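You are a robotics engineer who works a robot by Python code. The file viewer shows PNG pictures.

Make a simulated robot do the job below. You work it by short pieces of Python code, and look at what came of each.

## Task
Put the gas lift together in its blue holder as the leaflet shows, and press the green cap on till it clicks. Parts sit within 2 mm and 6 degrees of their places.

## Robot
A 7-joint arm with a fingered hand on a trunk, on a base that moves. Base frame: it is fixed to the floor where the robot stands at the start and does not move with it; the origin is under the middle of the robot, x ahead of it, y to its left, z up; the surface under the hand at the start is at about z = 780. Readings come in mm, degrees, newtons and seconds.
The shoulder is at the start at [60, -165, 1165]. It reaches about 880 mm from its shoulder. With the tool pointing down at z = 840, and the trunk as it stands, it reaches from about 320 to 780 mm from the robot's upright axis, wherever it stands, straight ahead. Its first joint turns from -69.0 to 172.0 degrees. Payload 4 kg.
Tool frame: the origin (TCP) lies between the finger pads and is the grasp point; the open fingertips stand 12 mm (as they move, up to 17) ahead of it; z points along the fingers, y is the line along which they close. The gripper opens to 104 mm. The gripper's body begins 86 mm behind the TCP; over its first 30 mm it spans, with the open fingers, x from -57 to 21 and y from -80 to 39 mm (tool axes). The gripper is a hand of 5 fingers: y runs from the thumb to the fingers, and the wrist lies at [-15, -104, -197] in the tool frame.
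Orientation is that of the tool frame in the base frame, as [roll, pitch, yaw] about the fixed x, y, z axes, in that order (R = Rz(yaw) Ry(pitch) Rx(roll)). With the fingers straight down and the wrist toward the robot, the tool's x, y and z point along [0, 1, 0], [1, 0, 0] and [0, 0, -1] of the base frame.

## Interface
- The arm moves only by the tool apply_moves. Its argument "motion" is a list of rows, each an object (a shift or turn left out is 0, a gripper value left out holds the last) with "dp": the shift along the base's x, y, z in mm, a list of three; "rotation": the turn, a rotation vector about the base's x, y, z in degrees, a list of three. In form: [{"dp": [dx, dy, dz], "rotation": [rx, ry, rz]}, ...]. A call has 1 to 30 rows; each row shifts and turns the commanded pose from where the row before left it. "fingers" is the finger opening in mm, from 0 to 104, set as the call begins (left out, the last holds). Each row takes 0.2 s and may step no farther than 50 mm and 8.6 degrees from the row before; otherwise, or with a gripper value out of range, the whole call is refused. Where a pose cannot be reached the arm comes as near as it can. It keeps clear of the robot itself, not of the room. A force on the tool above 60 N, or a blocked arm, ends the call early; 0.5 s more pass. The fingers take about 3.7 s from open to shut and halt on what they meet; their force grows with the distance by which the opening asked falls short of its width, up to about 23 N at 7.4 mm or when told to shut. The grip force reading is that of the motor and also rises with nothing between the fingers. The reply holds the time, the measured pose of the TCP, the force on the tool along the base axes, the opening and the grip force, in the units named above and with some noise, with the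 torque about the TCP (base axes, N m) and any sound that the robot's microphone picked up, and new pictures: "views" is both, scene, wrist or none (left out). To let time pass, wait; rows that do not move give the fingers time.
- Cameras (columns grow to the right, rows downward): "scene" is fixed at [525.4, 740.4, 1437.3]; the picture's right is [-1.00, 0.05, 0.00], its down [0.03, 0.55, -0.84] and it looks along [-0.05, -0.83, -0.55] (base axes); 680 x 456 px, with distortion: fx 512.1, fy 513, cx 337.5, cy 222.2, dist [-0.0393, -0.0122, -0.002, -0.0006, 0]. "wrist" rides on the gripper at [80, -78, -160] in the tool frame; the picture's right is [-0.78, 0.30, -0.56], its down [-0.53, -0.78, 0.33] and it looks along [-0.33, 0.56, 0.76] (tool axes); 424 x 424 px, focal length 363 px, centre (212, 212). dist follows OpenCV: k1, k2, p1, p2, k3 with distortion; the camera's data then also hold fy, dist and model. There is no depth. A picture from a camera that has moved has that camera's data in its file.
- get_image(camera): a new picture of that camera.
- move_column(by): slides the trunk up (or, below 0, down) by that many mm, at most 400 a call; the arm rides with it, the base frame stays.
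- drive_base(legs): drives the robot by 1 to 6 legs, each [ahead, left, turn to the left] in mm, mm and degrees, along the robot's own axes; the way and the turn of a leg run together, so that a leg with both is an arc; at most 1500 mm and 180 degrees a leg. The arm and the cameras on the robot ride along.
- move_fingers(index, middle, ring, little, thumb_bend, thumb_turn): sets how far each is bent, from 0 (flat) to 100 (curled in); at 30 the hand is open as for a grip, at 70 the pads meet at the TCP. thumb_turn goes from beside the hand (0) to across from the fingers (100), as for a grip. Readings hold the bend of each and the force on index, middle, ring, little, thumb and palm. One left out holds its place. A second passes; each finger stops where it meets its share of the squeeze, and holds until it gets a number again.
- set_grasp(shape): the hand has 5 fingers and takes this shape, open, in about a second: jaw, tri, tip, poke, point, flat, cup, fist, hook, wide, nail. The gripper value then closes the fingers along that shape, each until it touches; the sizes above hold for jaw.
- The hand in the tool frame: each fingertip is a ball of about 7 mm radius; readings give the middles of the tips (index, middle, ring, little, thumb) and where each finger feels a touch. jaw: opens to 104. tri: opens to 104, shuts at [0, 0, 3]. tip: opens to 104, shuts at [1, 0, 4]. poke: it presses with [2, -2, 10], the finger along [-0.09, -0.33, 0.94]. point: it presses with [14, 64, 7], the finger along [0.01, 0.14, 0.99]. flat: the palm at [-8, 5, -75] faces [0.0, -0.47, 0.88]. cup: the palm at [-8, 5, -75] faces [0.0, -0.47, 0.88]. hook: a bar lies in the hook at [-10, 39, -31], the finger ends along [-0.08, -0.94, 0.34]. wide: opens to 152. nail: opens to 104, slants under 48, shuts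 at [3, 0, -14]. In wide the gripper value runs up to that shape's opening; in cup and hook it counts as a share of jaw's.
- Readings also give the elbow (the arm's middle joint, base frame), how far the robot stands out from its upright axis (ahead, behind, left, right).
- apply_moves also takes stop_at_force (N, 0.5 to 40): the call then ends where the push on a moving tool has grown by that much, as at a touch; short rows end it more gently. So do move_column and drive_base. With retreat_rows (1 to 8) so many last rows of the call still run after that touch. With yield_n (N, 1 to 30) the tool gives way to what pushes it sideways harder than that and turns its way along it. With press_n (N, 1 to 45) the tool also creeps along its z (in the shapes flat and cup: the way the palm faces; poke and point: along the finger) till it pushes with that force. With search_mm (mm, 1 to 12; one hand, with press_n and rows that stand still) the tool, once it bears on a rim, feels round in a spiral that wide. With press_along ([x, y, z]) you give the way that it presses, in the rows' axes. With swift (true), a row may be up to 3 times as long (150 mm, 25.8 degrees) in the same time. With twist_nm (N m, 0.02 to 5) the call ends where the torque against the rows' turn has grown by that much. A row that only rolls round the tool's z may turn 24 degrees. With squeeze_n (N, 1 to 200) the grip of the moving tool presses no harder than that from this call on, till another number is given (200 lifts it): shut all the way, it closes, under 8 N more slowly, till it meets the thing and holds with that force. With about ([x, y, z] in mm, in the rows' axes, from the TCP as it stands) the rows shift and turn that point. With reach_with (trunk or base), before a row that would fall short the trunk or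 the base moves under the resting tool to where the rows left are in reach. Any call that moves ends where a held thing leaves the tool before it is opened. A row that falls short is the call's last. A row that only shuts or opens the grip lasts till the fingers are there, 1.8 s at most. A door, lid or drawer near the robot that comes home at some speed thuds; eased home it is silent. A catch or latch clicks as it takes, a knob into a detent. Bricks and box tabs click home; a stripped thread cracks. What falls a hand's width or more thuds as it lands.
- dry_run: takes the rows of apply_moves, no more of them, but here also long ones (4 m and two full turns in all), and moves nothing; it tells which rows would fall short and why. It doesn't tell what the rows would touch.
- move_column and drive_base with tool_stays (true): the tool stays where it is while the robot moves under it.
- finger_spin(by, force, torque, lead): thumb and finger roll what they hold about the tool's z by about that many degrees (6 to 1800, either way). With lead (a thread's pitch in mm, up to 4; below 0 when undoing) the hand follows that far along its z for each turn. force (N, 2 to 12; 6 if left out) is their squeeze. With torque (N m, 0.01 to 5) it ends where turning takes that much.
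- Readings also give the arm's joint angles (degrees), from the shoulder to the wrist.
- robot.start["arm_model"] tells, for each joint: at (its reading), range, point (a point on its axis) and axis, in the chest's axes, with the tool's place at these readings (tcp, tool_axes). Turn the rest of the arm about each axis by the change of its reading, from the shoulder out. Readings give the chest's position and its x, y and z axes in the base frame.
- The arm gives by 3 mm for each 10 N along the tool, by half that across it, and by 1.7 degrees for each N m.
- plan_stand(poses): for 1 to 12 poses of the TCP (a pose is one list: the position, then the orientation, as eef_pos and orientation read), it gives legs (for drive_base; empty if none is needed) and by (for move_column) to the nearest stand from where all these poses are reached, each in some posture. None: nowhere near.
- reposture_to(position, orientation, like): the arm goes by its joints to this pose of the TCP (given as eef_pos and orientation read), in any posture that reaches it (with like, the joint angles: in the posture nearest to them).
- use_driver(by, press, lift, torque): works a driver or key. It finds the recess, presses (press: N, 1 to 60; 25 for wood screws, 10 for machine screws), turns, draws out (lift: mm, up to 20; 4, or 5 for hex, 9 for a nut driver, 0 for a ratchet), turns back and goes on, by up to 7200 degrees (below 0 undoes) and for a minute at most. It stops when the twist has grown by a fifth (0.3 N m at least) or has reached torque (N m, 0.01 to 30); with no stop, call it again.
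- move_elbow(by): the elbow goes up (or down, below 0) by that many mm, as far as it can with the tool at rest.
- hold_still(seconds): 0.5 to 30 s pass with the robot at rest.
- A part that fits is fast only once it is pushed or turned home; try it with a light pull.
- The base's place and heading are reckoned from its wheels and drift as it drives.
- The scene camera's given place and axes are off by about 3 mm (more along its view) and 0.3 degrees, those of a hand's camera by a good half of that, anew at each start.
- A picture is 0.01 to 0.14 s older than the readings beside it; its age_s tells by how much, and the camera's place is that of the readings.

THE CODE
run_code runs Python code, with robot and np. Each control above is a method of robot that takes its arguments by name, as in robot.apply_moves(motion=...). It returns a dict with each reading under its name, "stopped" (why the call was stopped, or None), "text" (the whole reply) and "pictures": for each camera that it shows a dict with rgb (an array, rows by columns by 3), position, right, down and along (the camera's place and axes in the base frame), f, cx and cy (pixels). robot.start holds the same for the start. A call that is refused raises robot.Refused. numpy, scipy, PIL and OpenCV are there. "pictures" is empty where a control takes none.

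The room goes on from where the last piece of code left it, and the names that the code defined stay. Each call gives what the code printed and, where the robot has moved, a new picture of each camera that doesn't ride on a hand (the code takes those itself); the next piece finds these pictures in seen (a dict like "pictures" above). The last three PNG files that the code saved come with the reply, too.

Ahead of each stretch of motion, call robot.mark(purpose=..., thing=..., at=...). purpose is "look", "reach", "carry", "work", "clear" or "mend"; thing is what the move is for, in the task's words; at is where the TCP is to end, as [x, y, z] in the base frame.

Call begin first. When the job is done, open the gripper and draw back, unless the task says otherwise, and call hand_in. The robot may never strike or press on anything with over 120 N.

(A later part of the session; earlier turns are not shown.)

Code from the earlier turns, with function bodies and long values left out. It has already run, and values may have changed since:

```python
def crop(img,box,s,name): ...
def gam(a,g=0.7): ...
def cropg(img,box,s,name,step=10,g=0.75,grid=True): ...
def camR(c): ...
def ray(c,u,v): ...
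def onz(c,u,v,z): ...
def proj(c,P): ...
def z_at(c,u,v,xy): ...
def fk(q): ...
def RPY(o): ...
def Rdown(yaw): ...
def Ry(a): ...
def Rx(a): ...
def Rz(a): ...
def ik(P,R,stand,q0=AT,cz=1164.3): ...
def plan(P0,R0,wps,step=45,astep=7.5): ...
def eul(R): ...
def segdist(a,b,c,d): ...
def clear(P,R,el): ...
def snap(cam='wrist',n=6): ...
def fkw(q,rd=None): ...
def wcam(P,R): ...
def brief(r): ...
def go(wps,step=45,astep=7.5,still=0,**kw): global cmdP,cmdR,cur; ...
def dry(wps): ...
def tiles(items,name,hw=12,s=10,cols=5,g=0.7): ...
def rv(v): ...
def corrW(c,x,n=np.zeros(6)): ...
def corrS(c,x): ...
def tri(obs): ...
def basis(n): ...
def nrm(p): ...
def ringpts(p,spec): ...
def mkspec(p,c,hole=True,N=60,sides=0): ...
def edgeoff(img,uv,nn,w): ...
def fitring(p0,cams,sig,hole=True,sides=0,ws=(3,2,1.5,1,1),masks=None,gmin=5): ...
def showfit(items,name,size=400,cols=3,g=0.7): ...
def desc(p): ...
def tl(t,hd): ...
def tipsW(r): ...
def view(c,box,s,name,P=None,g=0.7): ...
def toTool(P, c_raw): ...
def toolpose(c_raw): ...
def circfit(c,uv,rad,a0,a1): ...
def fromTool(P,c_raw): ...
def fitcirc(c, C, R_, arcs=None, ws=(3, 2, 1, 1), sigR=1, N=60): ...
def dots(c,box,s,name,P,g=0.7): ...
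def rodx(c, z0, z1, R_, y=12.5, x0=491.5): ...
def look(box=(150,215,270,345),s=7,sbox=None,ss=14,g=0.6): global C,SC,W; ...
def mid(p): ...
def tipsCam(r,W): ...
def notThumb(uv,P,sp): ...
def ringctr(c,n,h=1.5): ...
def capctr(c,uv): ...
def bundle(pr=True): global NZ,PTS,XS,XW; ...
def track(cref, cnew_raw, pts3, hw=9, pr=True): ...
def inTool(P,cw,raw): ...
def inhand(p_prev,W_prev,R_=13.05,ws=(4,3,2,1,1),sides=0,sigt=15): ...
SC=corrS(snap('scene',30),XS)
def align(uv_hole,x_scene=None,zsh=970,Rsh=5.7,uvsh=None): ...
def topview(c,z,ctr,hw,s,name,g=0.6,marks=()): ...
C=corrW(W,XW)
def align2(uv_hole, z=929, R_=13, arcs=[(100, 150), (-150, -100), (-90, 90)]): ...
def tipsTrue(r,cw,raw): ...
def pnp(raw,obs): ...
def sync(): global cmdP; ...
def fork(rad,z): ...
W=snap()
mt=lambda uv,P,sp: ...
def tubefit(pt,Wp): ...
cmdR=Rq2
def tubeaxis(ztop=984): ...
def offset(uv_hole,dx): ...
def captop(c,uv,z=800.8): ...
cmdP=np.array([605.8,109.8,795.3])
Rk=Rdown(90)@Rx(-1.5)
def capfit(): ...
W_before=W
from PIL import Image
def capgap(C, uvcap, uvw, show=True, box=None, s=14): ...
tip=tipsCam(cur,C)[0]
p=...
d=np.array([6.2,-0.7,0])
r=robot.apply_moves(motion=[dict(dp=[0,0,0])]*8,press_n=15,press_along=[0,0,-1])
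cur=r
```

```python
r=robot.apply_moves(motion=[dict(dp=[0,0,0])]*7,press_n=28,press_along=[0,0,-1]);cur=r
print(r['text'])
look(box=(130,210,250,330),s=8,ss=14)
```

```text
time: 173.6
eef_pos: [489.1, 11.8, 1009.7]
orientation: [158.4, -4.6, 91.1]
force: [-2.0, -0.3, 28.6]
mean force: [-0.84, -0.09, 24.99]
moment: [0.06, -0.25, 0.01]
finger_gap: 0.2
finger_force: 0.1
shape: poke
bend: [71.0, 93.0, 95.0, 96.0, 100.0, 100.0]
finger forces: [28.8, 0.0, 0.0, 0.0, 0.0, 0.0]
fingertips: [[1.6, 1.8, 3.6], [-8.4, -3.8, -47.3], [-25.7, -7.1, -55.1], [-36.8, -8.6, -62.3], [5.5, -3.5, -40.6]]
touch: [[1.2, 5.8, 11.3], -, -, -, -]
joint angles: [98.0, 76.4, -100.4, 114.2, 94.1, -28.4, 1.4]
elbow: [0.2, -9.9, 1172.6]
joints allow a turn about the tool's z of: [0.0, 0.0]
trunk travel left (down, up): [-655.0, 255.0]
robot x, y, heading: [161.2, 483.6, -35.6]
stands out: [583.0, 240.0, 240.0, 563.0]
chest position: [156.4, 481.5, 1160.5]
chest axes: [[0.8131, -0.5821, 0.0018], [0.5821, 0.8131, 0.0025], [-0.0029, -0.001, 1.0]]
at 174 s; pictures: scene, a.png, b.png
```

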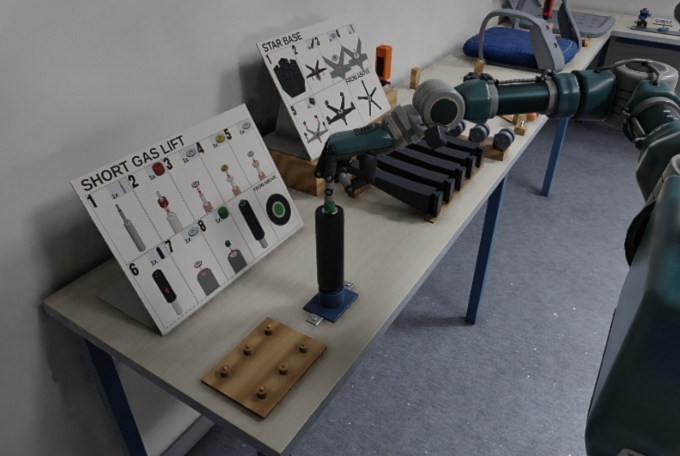

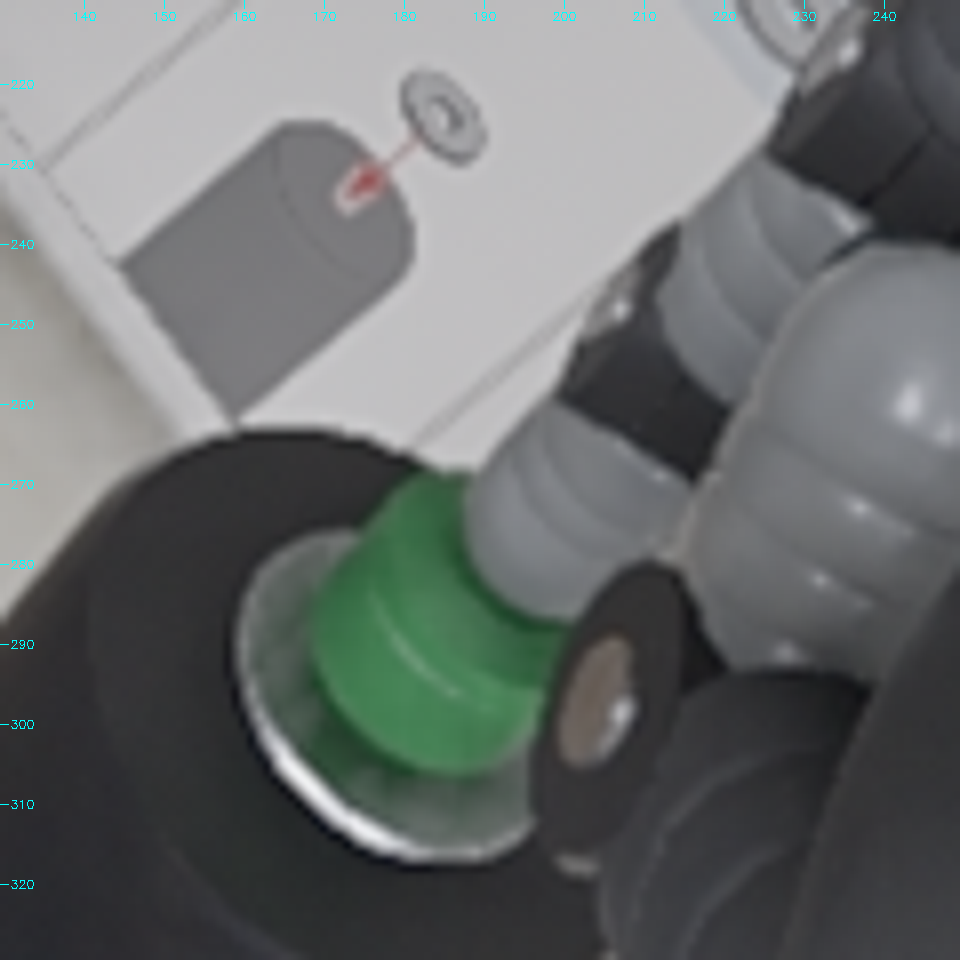

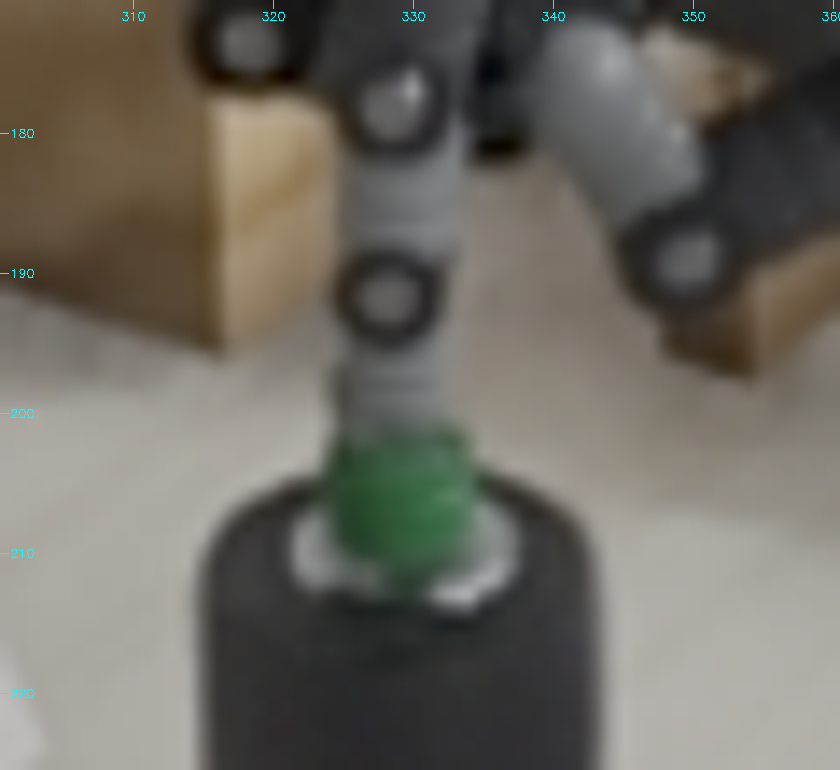

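```python
def gap(Cc,uvw,warcs,carcs,name,box):
    wc,wr,wp=fitcirc(Cc,onz(Cc,*uvw,984.8),13,arcs=warcs,sigR=0.05)
    out=[]
    best=None
    for z in (987.5,):
        cc,cr,cp=fitcirc(Cc,[wc[0],wc[1],z],8.5,arcs=carcs,sigR=0.5,ws=(2,1.5,1,1))
        q=proj(Cc,cc)[0];za=z_at(Cc,q[0],q[1],wc[:2])
        print('washer',wc,wr,'cap',cc,cr,'-> on axis',za)
    view(Cc,box,14,name,P=np.r_[wp,cp],g=0.6)
Cb=corrW(W_before,XW)
gap(Cb,(198,280),[(-85,45)],[(-70,50)],'a.png',(165,245,235,315))
gap(Cb,(198,280),[(-45,85)],[(-50,70)],'a.png',(165,245,235,315))
gap(C,(180,297),[(-80,80)],[(-75,75)],'b.png',(150,260,220,330))
view(C,(0,0,424,424),2.5,'c.png',g=0.8) if False else Image.fromarray(np.clip(W['rgb'],0,255).astype(np.uint8)).resize((1060,1060),Image.BICUBIC).save('c.png')
```

```text
washer [492.95  13.72 984.8 ] 13.54240904487674 cap [493.72  14.31 987.5 ] 8.961343395966002 -> on axis [493.61  14.41 987.71]
washer [493.03  13.47 984.8 ] 13.7441588918082 cap [493.88  13.91 987.5 ] 9.345927713646782 -> on axis [493.65  14.12 987.94]
washer [496.22  12.85 984.8 ] 13.34220829078874 cap [497.36  12.9  987.5 ] 9.013372917715941 -> on axis [496.46  13.34 988.47]
at 174 s; pictures: a.png, b.png, c.png
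```

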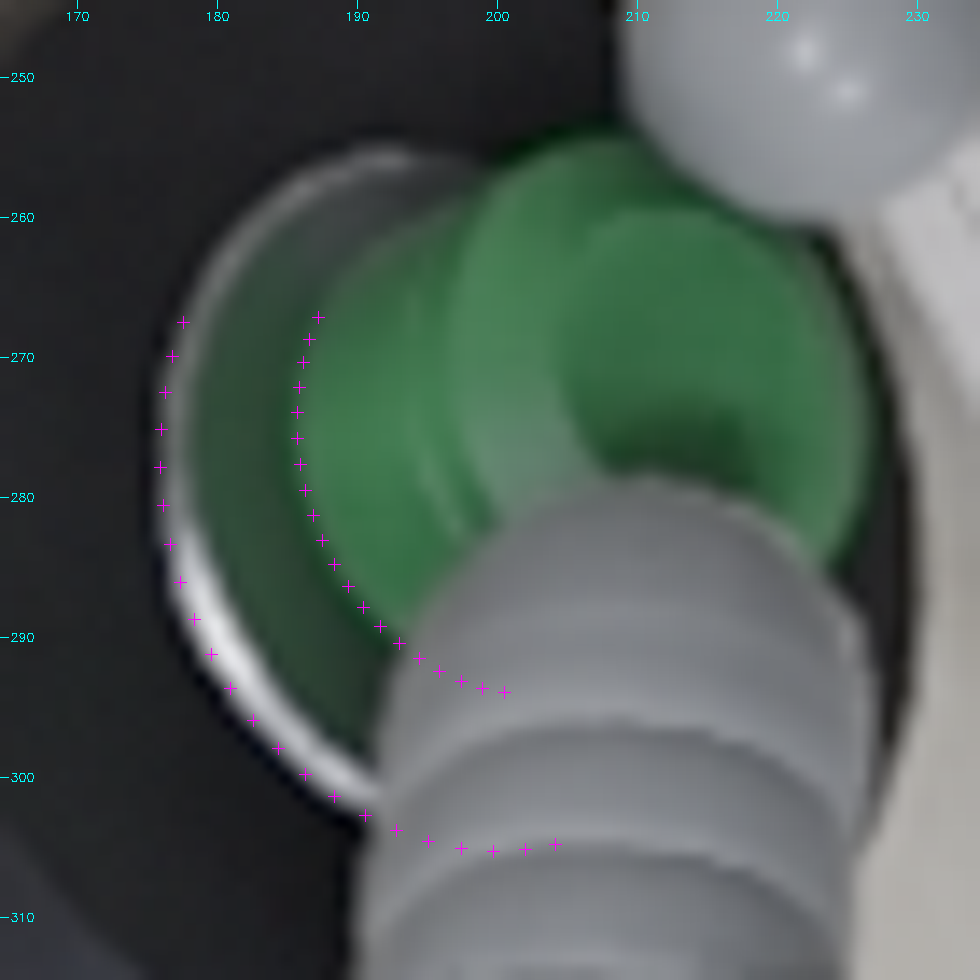

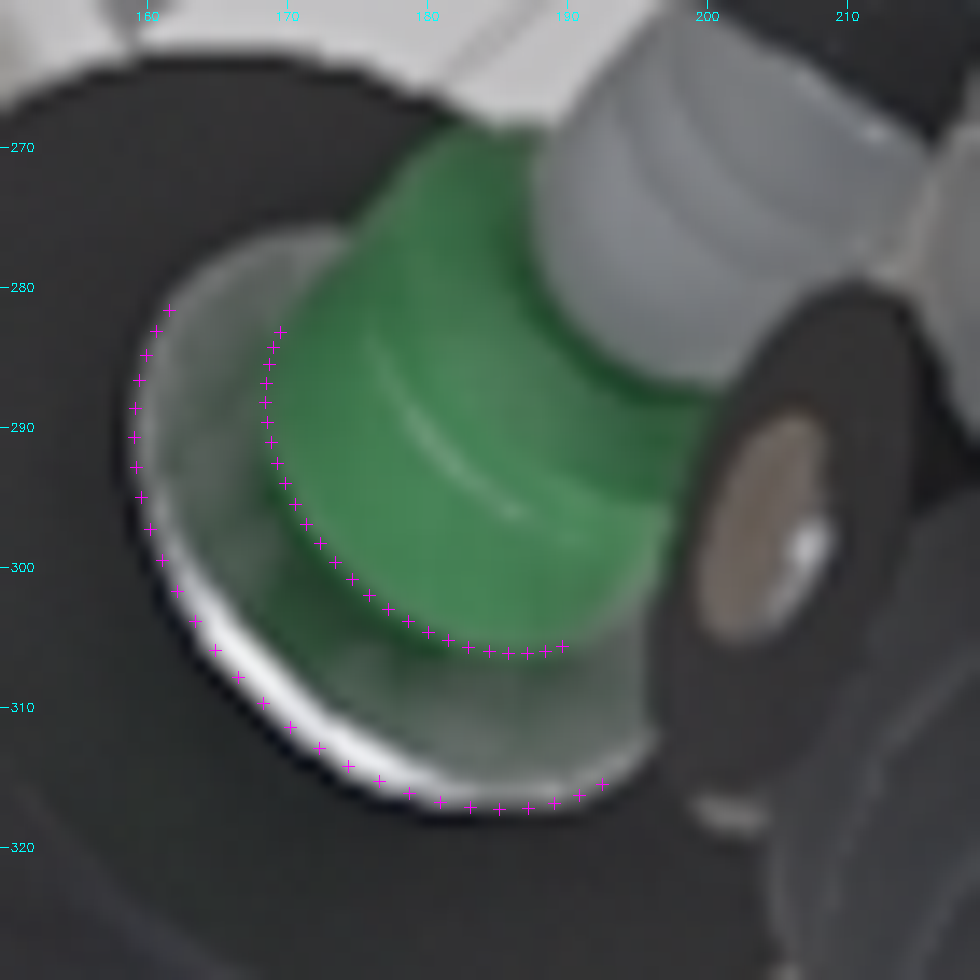

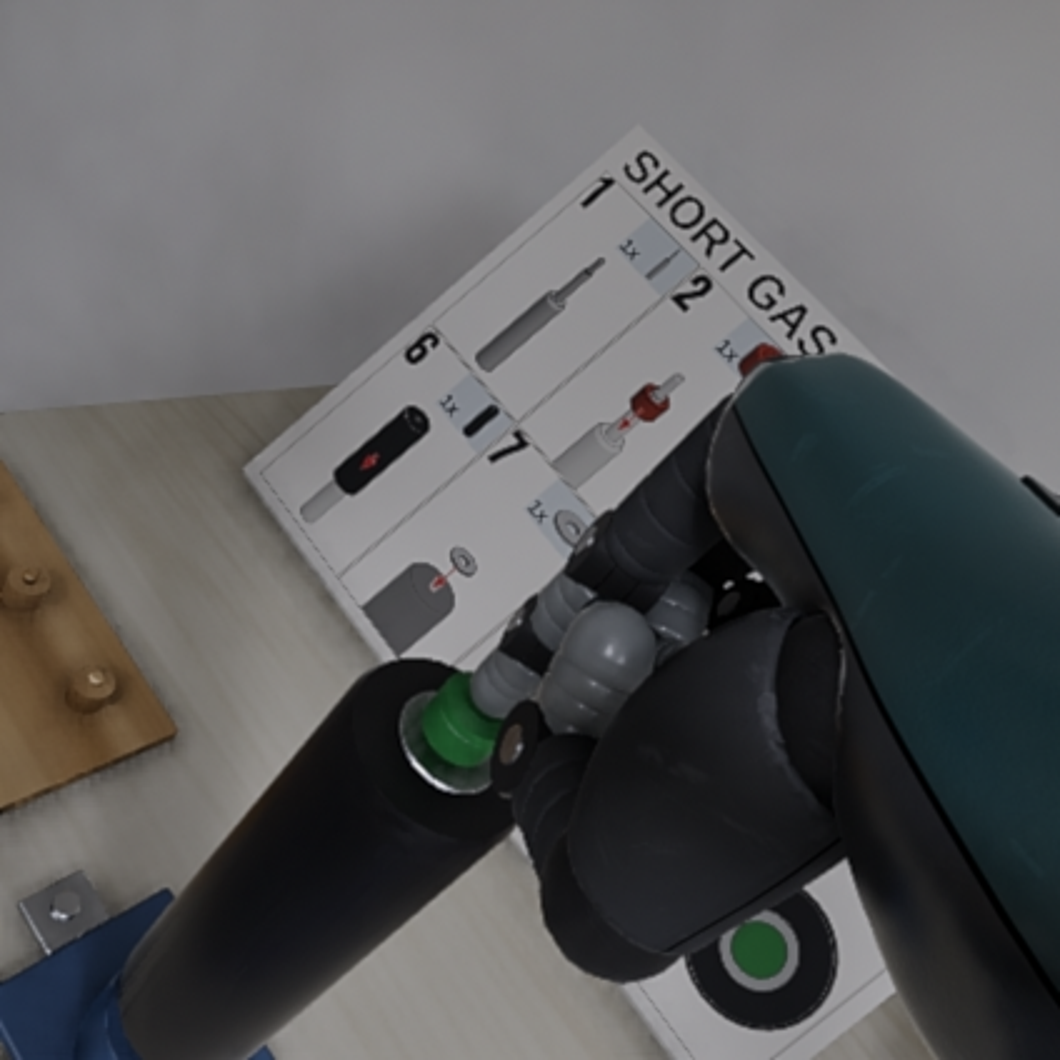

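```python
cmdP=np.array([cmdP[0],cmdP[1],1000.])
H=np.array([492.1,11.4,1027.])
robot.mark(purpose='reach',thing='green cap',at=[492.1,11.4,983])
r=go([(cmdP+[0,0,16],cmdR),(H,Rk)],step=8,astep=6)
r=robot.set_grasp(shape='nail');cur=r;brief(r)
r=go([(H+[0,0,-12],Rk)],step=1.5,fingers=32)
look(box=(130,220,270,360),s=7,sbox=(300,170,360,225),ss=14)
```

```text
{'time': 175.3, 'stopped': None, 'eef_pos': [493.2, 11.3, 1017.6], 'orientation': [178.3, 0.1, 90.2], 'force': [-1.1, -0.2, -0.6], 'moment': [-0.02, 0.01, 0.0], 'finger_gap': 0.2, 'finger_force': 0.0, 'finger forces': [0.0, 0.0, 0.0, 0.1, 0.0, 0.1], 'joint angles': [105.2, 65.6, -99.2, 109.1, 91.3, -54.1, 9.1], 'elbow': [62.9, -20.2, 1195.9]} tips [2.0, -0.3, 2.2] [5.5, -3.5, -40.6]
  >> joints allow a turn about the tool's z of: [180.0, -170.0]
{'time': 176.2, 'stopped': None, 'eef_pos': [493.4, 11.3, 1017.5], 'orientation': [178.3, 0.1, 90.2], 'force': [-0.2, -0.8, -0.1], 'moment': [-0.01, -0.01, -0.05], 'finger_gap': 94.3, 'finger_force': 0.1, 'finger forces': [0.0, 0.0, 0.0, 0.0, 0.1, 0.1], 'joint angles': [105.2, 65.6, -99.2, 109.1, 91.2, -54.0, 9.1], 'elbow': [64.6, -20.0, 1200.1]} tips [1.3, 55.9, 4.0] [0.8, -55.8, 2.7]
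{'time': 178.3, 'stopped': None, 'eef_pos': [493.2, 11.7, 1006.7], 'orientation': [178.3, 0.1, 90.2], 'force': [0.0, -0.5, 0.6], 'moment': [0.0, 0.03, -0.01], 'finger_gap': 32.4, 'finger_force': 0.0, 'finger forces': [0.0, 0.1, 0.0, 0.0, 0.0, 0.0], 'joint angles': [103.9, 65.6, -99.6, 109.5, 89.9, -52.7, 9.6], 'elbow': [61.4, -21.9, 1194.6]} tips [2.1, 23.3, -13.6] [2.1, -23.5, -15.4]
  >> joints allow a turn about the tool's z of: [180.0, -170.0]
at 178 s; pictures: scene, a.png, b.png
```

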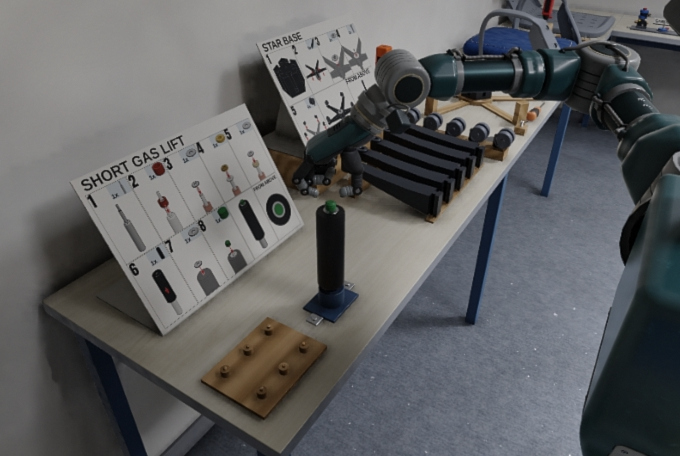

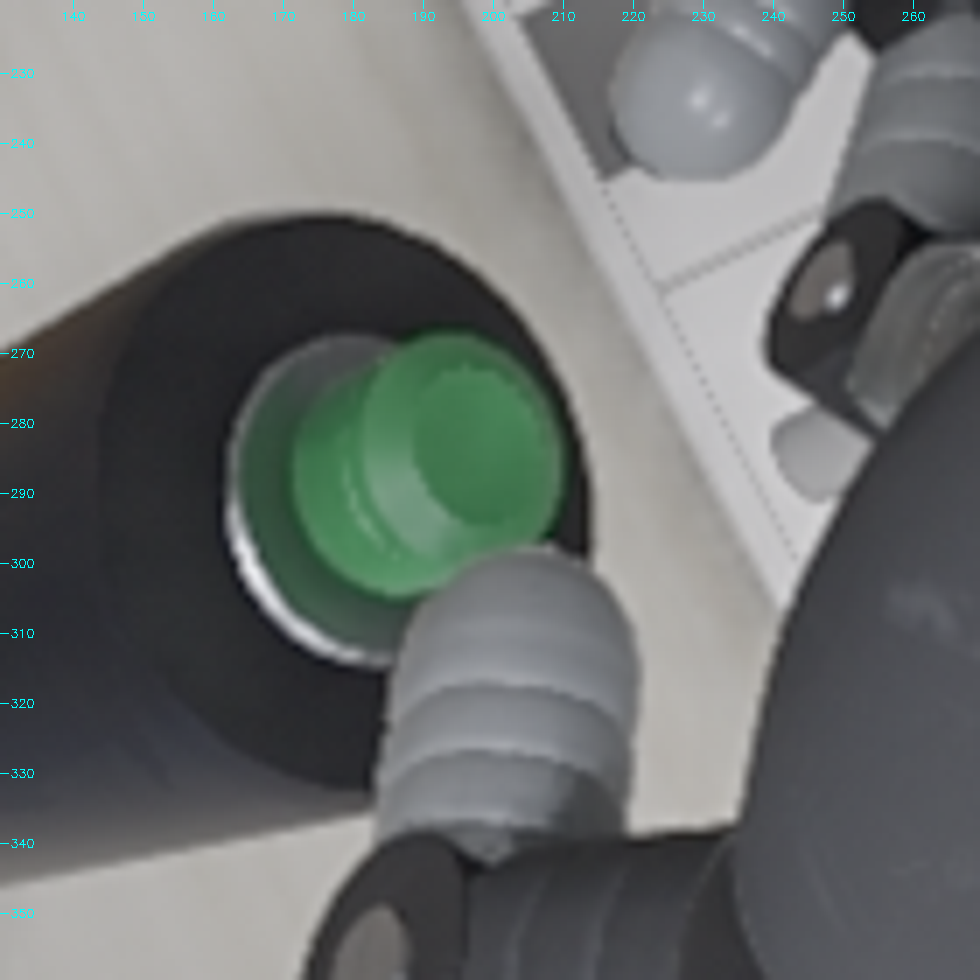

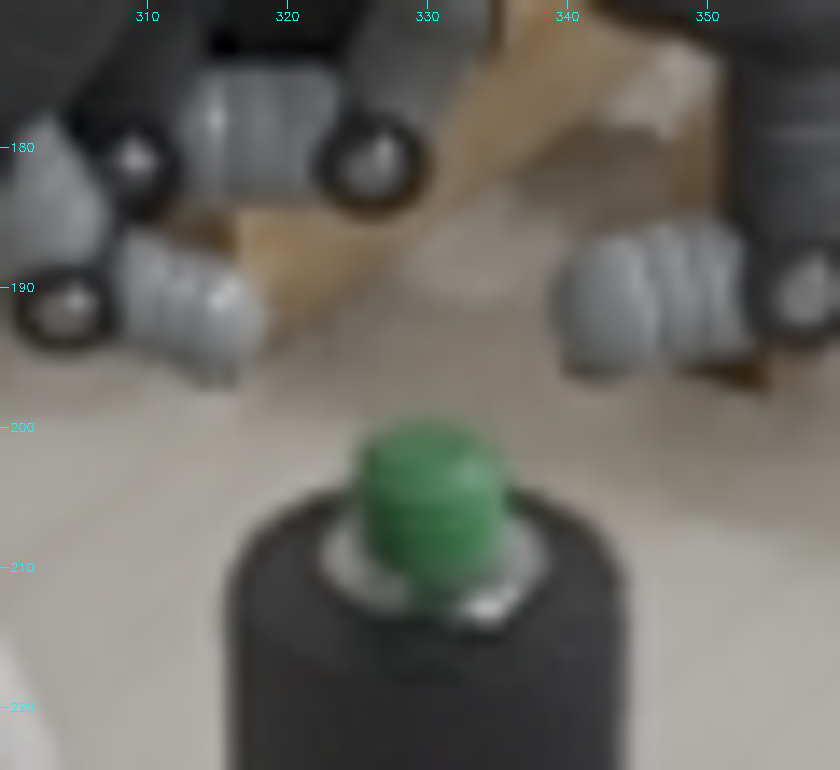

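```python
C_free=C
t=tipsCam(cur,C);print(t,t.mean(0))
gap(C,(182,291),[(-85,70)],[(-75,70)],'a.png',(150,255,220,325))
print(onz(C,198.2,283.2,1001.5))
print(cmdP)
```

```text
[[ 519.19   14.73 1019.78]
 [ 472.36   14.66 1020.12]] [ 495.78   14.69 1019.95]
washer [492.54  12.6  984.8 ] 13.469288464393511 cap [493.39  12.76 987.5 ] 9.064867986883538 -> on axis [493.04  13.11 988.25]
[ 493.07   13.04 1001.5 ]
[ 492.1   11.4 1015. ]
at 178 s; pictures: a.png
```

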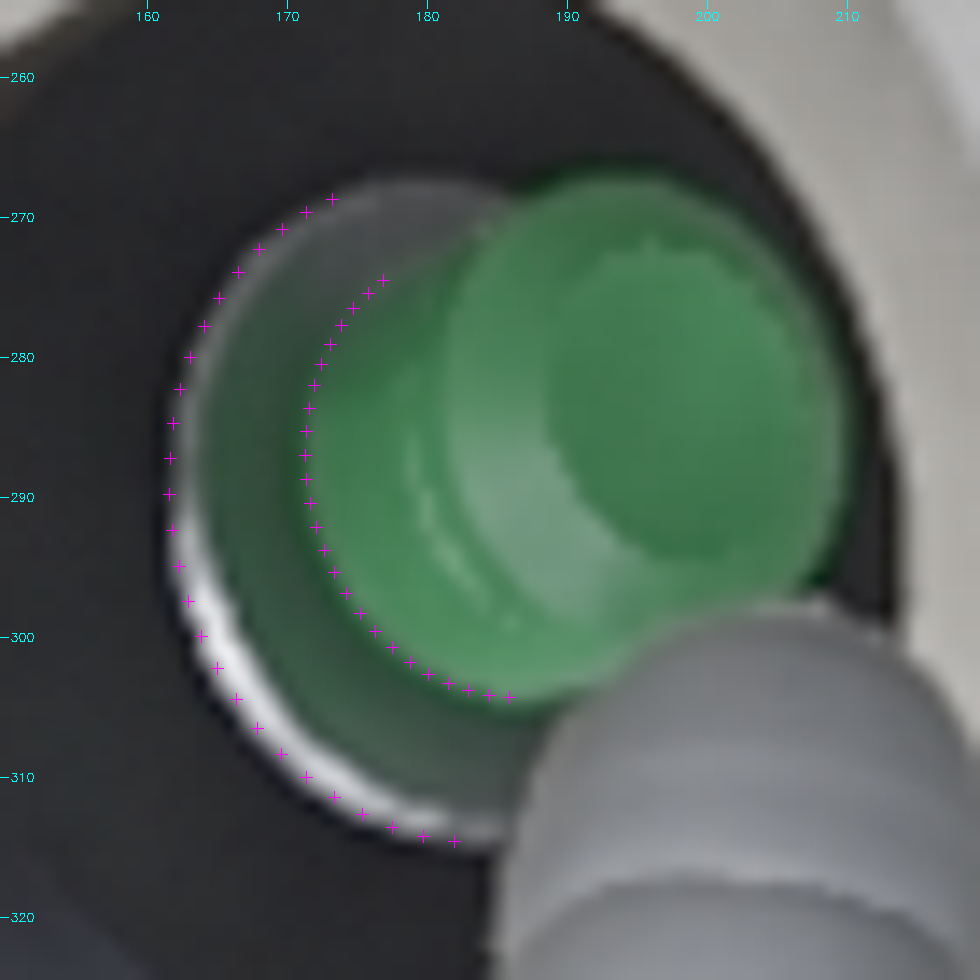

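```python
cmdP=np.array([cmdP[0],cmdP[1],1006.]);d=np.array([-2.2,-1.4,0])
robot.mark(purpose='reach',thing='green cap',at=(cmdP+d+[0,0,-22.5]).tolist())
r=go([(cmdP+d+[0,0,-10],cmdR),(cmdP+d+[0,0,-22.5],cmdR)],step=5,stop_at_force=3)
if not r['stopped']:
    r=robot.apply_moves(motion=[dict(dp=[0,0,0])]*3,fingers=0,squeeze_n=8);cur=r;brief(r)
    look(box=(150,210,270,330),s=8,sbox=(300,180,360,235),ss=14)
    Image.open('a.png').save('c.png');C_g=C;SC_g=SC
    robot.mark(purpose='work',thing='green cap',at=(cmdP+[0,0,3]).tolist())
    P_g=cmdP.copy()
    r=go([(cmdP+[0,0,3],cmdR)],step=0.5,stop_at_force=3)
    print(r['text'])
    look(box=(150,210,270,330),s=8,sbox=(300,180,360,235),ss=14)
```

```text
{'time': 179.9, 'stopped': None, 'eef_pos': [490.4, 9.8, 983.0], 'orientation': [178.3, 0.1, 90.2], 'force': [0.2, -0.4, 0.6], 'moment': [-0.01, -0.01, -0.01], 'finger_gap': 31.8, 'finger_force': 0.1, 'finger forces': [0.0, 0.0, 0.1, 0.0, 0.0, 0.1], 'joint angles': [101.3, 66.2, -100.4, 109.9, 87.7, -50.1, 9.7], 'elbow': [60.1, -19.5, 1186.7]} tips [2.1, 23.3, -13.6] [2.1, -23.5, -15.4]
  >> joints allow a turn about the tool's z of: [160.0, -170.0]
{'time': 182.0, 'stopped': None, 'eef_pos': [490.2, 9.6, 983.1], 'orientation': [178.3, 0.1, 90.2], 'force': [0.8, -0.4, 0.0], 'moment': [-0.02, 0.04, -0.01], 'finger_gap': 12.0, 'finger_force': 7.9, 'finger forces': [8.1, 0.0, 0.0, 0.1, 7.8, 0.1], 'joint angles': [101.3, 66.2, -100.4, 109.9, 87.7, -50.1, 9.8], 'elbow': [58.8, -22.7, 1186.3]} tips [3.6, 12.7, -13.3] [2.8, -15.7, -15.8]
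  >> mean force: [0.4, -0.25, -0.02]
  >> touch: [[3.7, 8.3, -13.5], -, -, -, [1.6, -9.1, -13.6]]
  >> joints allow a turn about the tool's z of: [160.0, -170.0]
{'time': 184.1, 'stopped': "stopped in row 6: the force on the tool changed by as much as was asked; the commanded pose now lies on the row's line, as far along as the tool got", 'eef_pos': [490.3, 10.1, 984.3], 'orientation': [178.2, 0.2, 90.2], 'force': [0.6, -0.4, -2.4], 'moment': [0.02, 0.0, -0.01], 'finger_gap': 11.2, 'finger_force': 8.2, 'finger forces': [7.2, 0.1, 0.1, 0.0, 7.0, 0.0], 'joint angles': [101.8, 66.3, -101.3, 110.0, 87.8, -49.7, 9.7], 'elbow': [61.9, -23.3, 1190.3]} tips [3.6, 12.7, -13.3] [2.8, -15.7, -15.8]
  >> touch: [[3.2, 7.5, -13.1], -, -, -, [2.7, -9.9, -14.4]]
  >> joints allow a turn about the tool's z of: [160.0, -170.0]
  >> stopped in row 6: the force on the tool changed by as much as was asked; the commanded pose now lies on the row's line, as far along as the tool got
time: 184.1
eef_pos: [490.3, 10.1, 984.3]
orientation: [178.2, 0.2, 90.2]
force: [0.6, -0.4, -2.4]
moment: [0.02, 0.0, -0.01]
finger_gap: 11.2
finger_force: 8.2
shape: nail
bend: [73.0, 100.0, 100.0, 100.0, 50.0, 100.0]
finger forces: [7.2, 0.1, 0.1, 0.0, 7.0, 0.0]
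fingertips: [[3.6, 12.7, -13.3], [-9.1, -2.2, -59.7], [-25.2, -4.7, -64.6], [-36.9, -6.1, -69.7], [2.8, -15.7, -15.8]]
touch: [[3.2, 7.5, -13.1], -, -, -, [2.7, -9.9, -14.4]]
joint angles: [101.8, 66.3, -101.3, 110.0, 87.8, -49.7, 9.7]
elbow: [61.9, -23.3, 1190.3]
joints allow a turn about the tool's z of: [160.0, -170.0]
trunk travel left (down, up): [-658.0, 252.0]
robot x, y, heading: [161.3, 483.6, -35.6]
stands out: [596.0, 240.0, 240.0, 543.0]
chest position: [159.7, 478.3, 1163.1]
chest axes: [[0.8132, -0.582, -0.0026], [0.582, 0.8132, 0.0034], [0.0002, -0.0042, 1.0]]
stopped in row 6: the force on the tool changed by as much as was asked; the commanded pose now lies on the row's line, as far along as the tool got
at 184 s; pictures: scene, c.png, a.png, b.png
```

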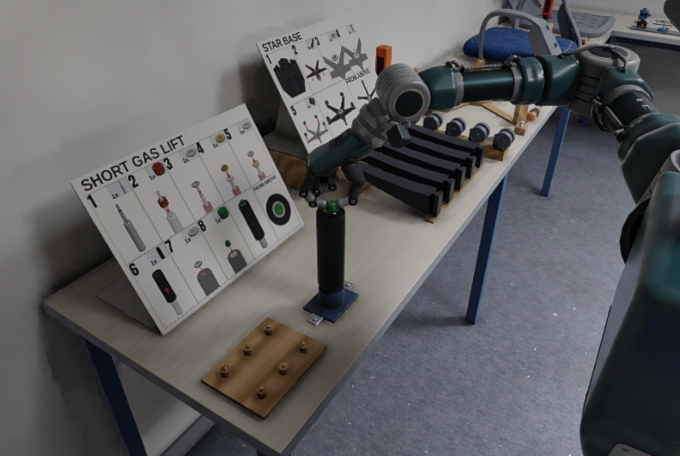

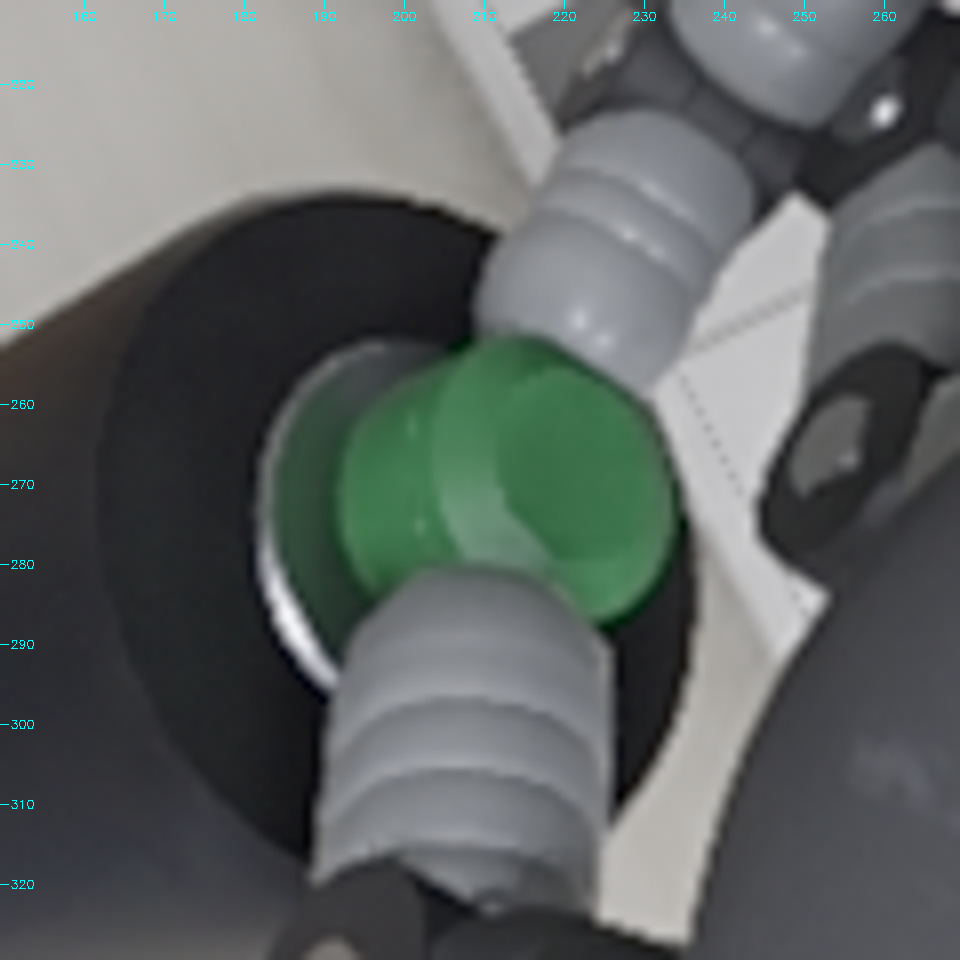

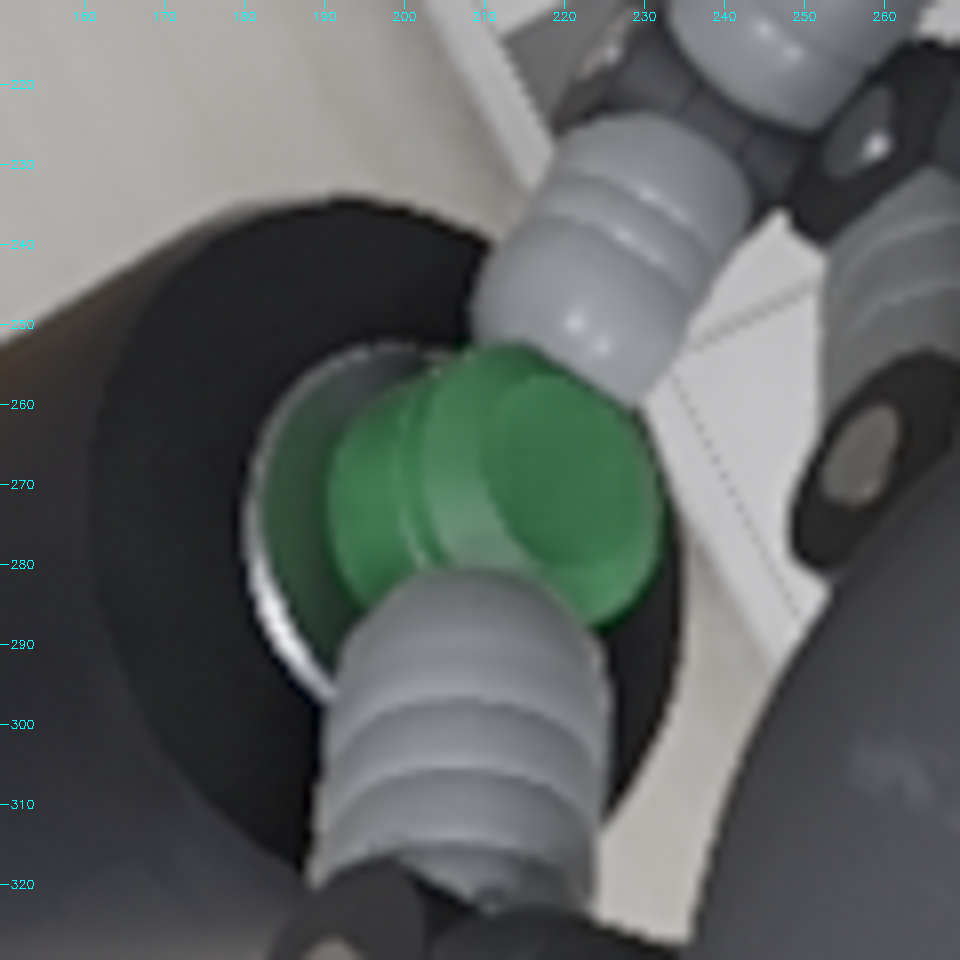

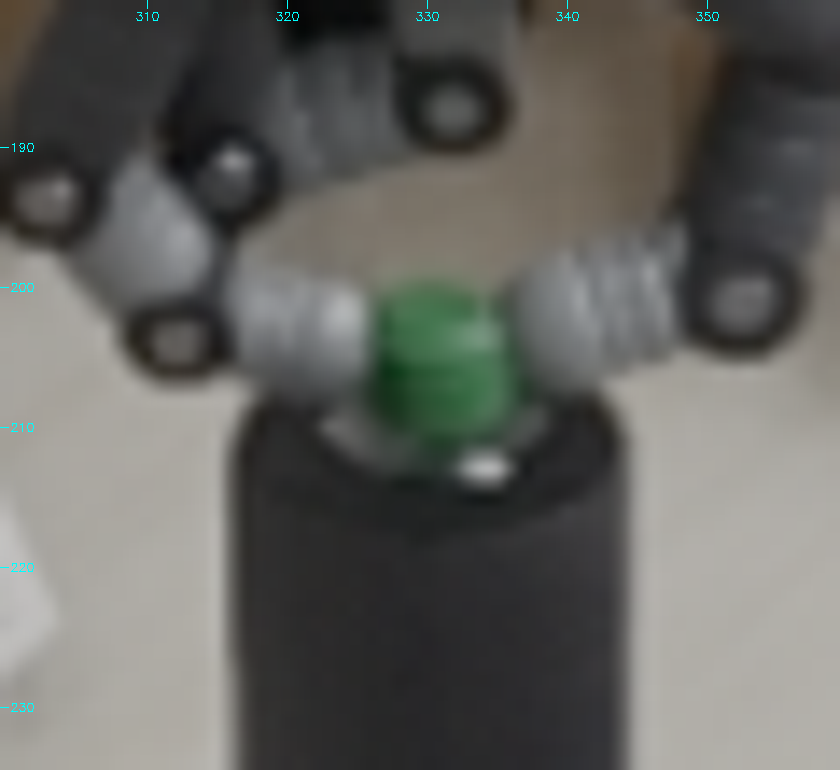

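```python
E=cmdP+np.array([-50,30,120])
robot.mark(purpose='clear',thing='green cap',at=E.tolist())
r=go([(cmdP+[0,0,-0.8],cmdR)],fingers=34,still=1)
r=go([(cmdP+[0,0,35],cmdR),(cmdP+[-10,6,70],cmdR),(E,cmdR)],step=25,fingers=46)
look(box=(100,260,200,380),s=8,sbox=(305,185,355,235),ss=18)
fr=[robot.get_image(camera='scene')['pictures']['scene']['rgb'].astype(float) for i in range(10)]
S2=np.mean(fr,0)
Image.fromarray(np.clip(255*(S2[90:430,60:400]/255)**0.7,0,255).astype(np.uint8)).resize((1190,1190),Image.BICUBIC).save('c.png')
```

```text
{'time': 185.8, 'stopped': None, 'eef_pos': [490.4, 10.5, 983.8], 'orientation': [178.3, 0.2, 90.2], 'force': [-0.2, -0.3, -0.2], 'moment': [0.01, 0.0, 0.01], 'finger_gap': 33.6, 'finger_force': 0.1, 'finger forces': [0.0, 0.0, 0.0, 0.1, 0.0, 0.1], 'joint angles': [101.7, 66.2, -101.3, 109.9, 87.7, -49.6, 9.7], 'elbow': [58.3, -22.8, 1189.0]} tips [1.3, 23.8, -13.4] [0.2, -24.8, -13.8]
  >> joints allow a turn about the tool's z of: [160.0, -170.0]
{'time': 187.7, 'stopped': None, 'eef_pos': [439.2, 39.4, 1105.9], 'orientation': [178.2, 0.3, 90.2], 'force': [0.3, -0.8, -0.2], 'moment': [0.01, -0.02, 0.03], 'finger_gap': 44.2, 'finger_force': 0.1, 'finger forces': [0.0, 0.0, 0.0, 0.0, 0.1, 0.0], 'joint angles': [115.0, 71.4, -93.4, 116.3, 98.5, -66.5, 11.4], 'elbow': [22.9, -11.0, 1213.6]} tips [1.4, 30.1, -15.0] [1.0, -31.2, -13.2]
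  >> joints allow a turn about the tool's z of: [170.0, -170.0]
at 188 s; pictures: scene, a.png, b.png, c.png
```

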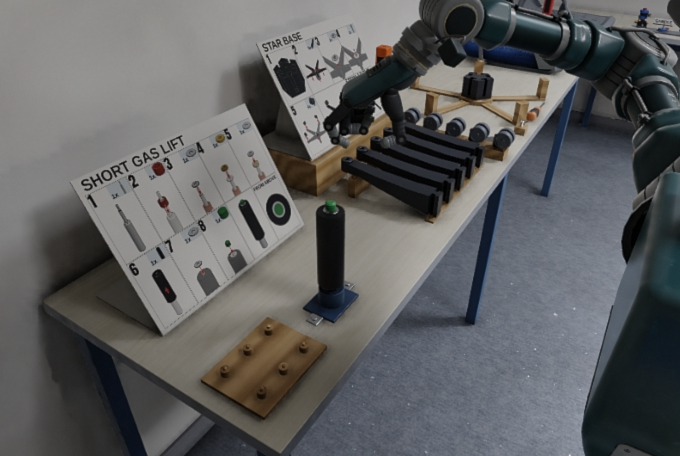

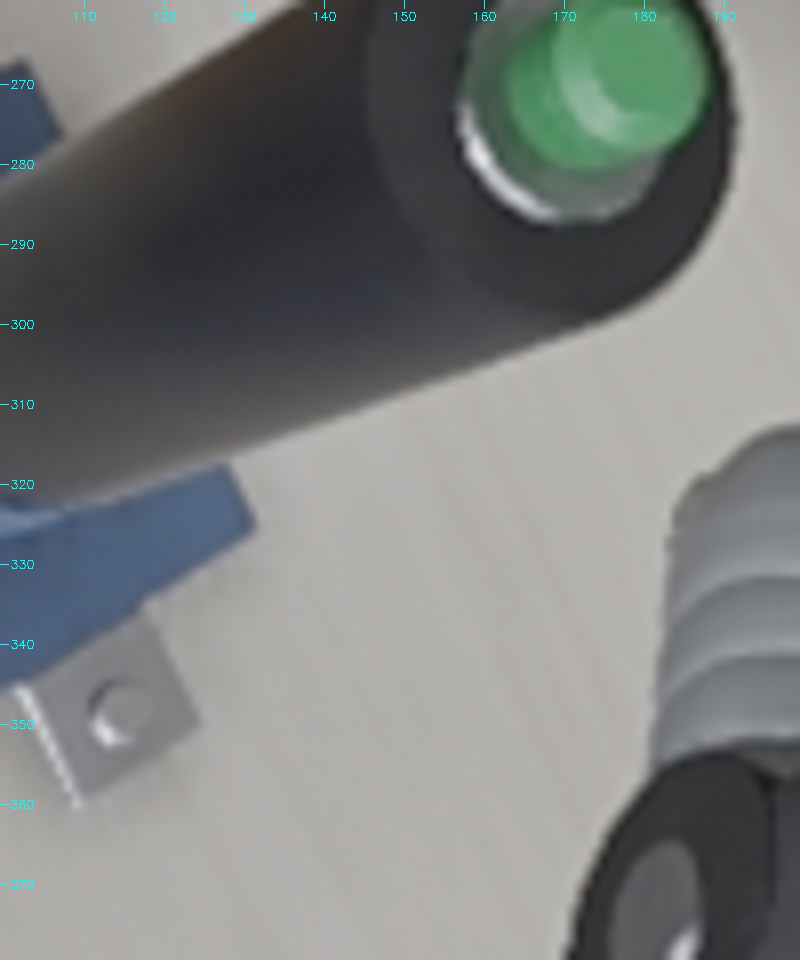

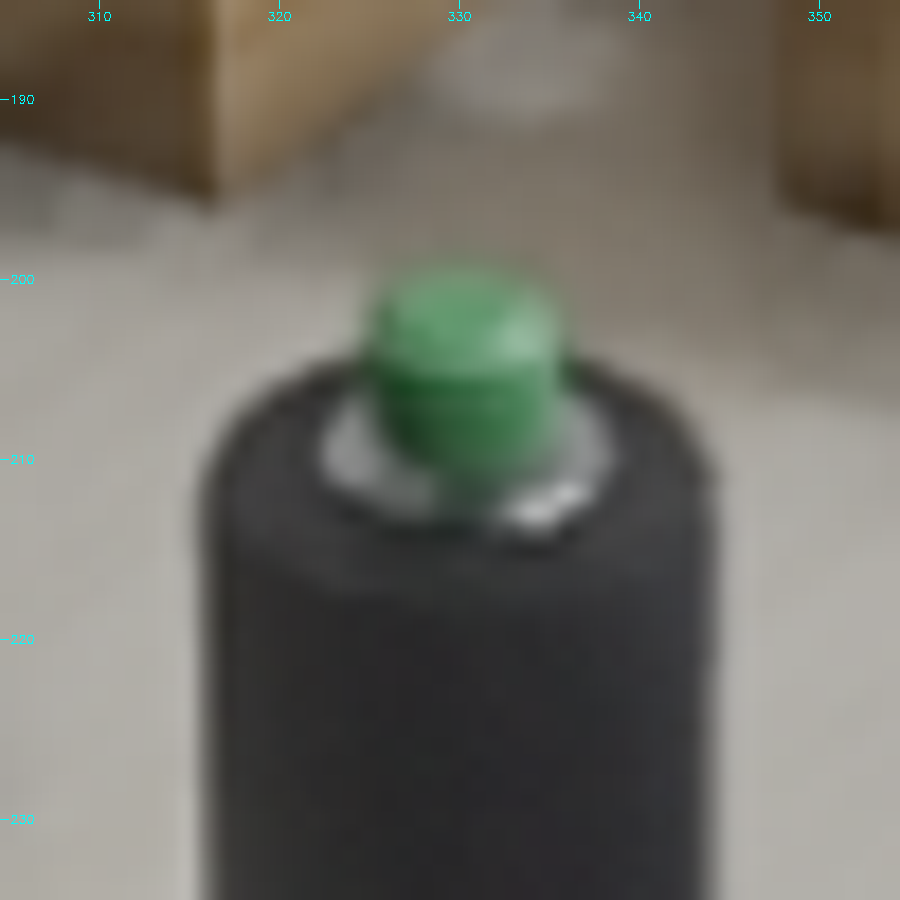

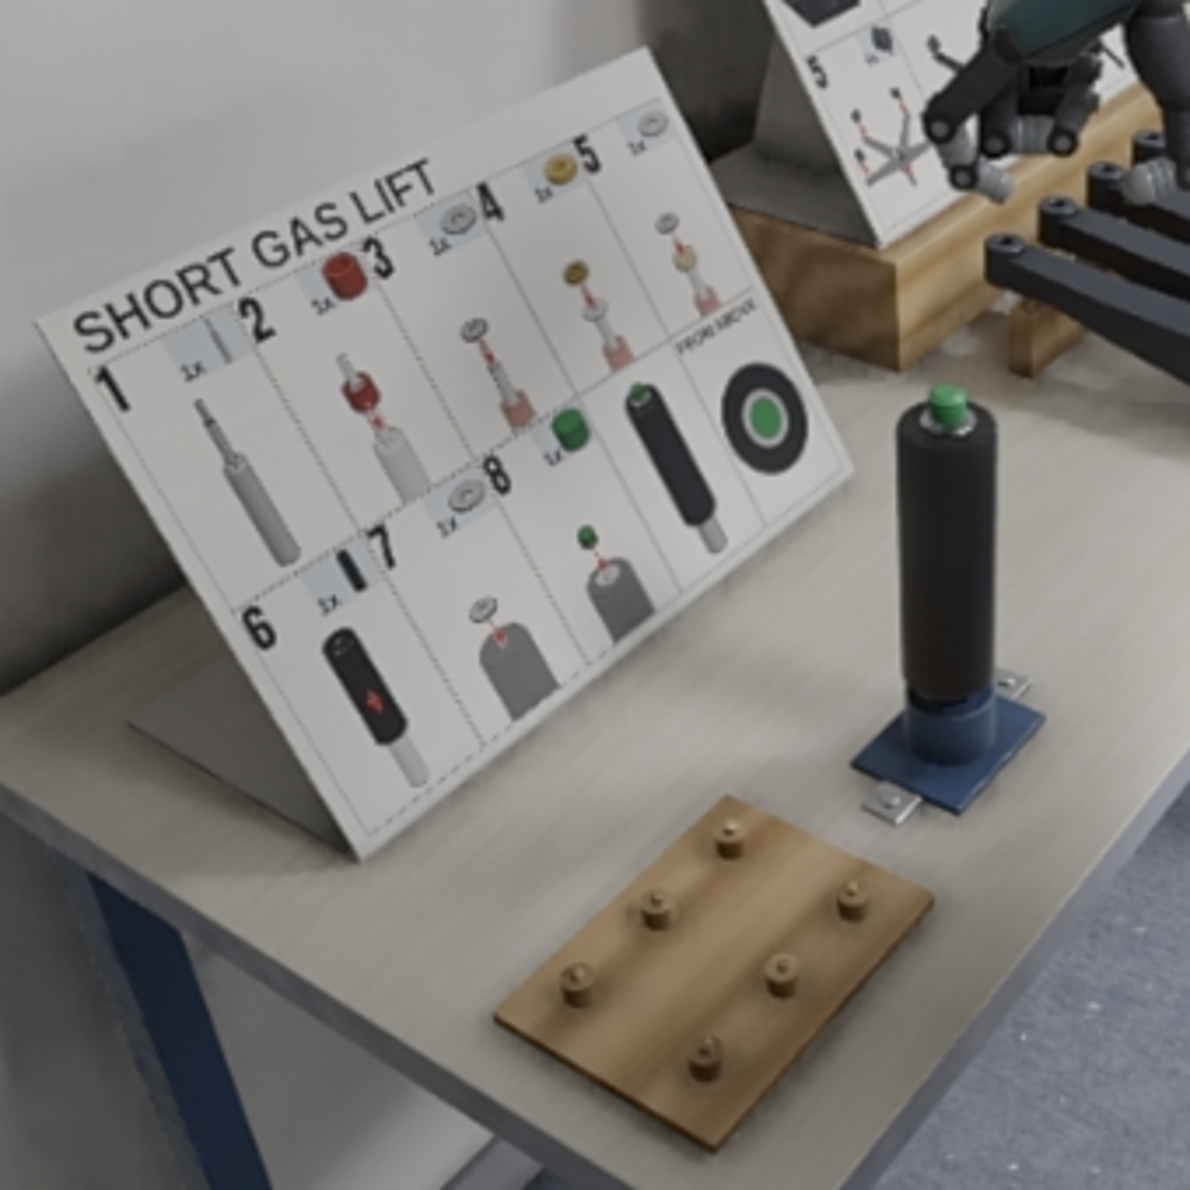

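Request:
hand_in()

```text
Handed in.
```

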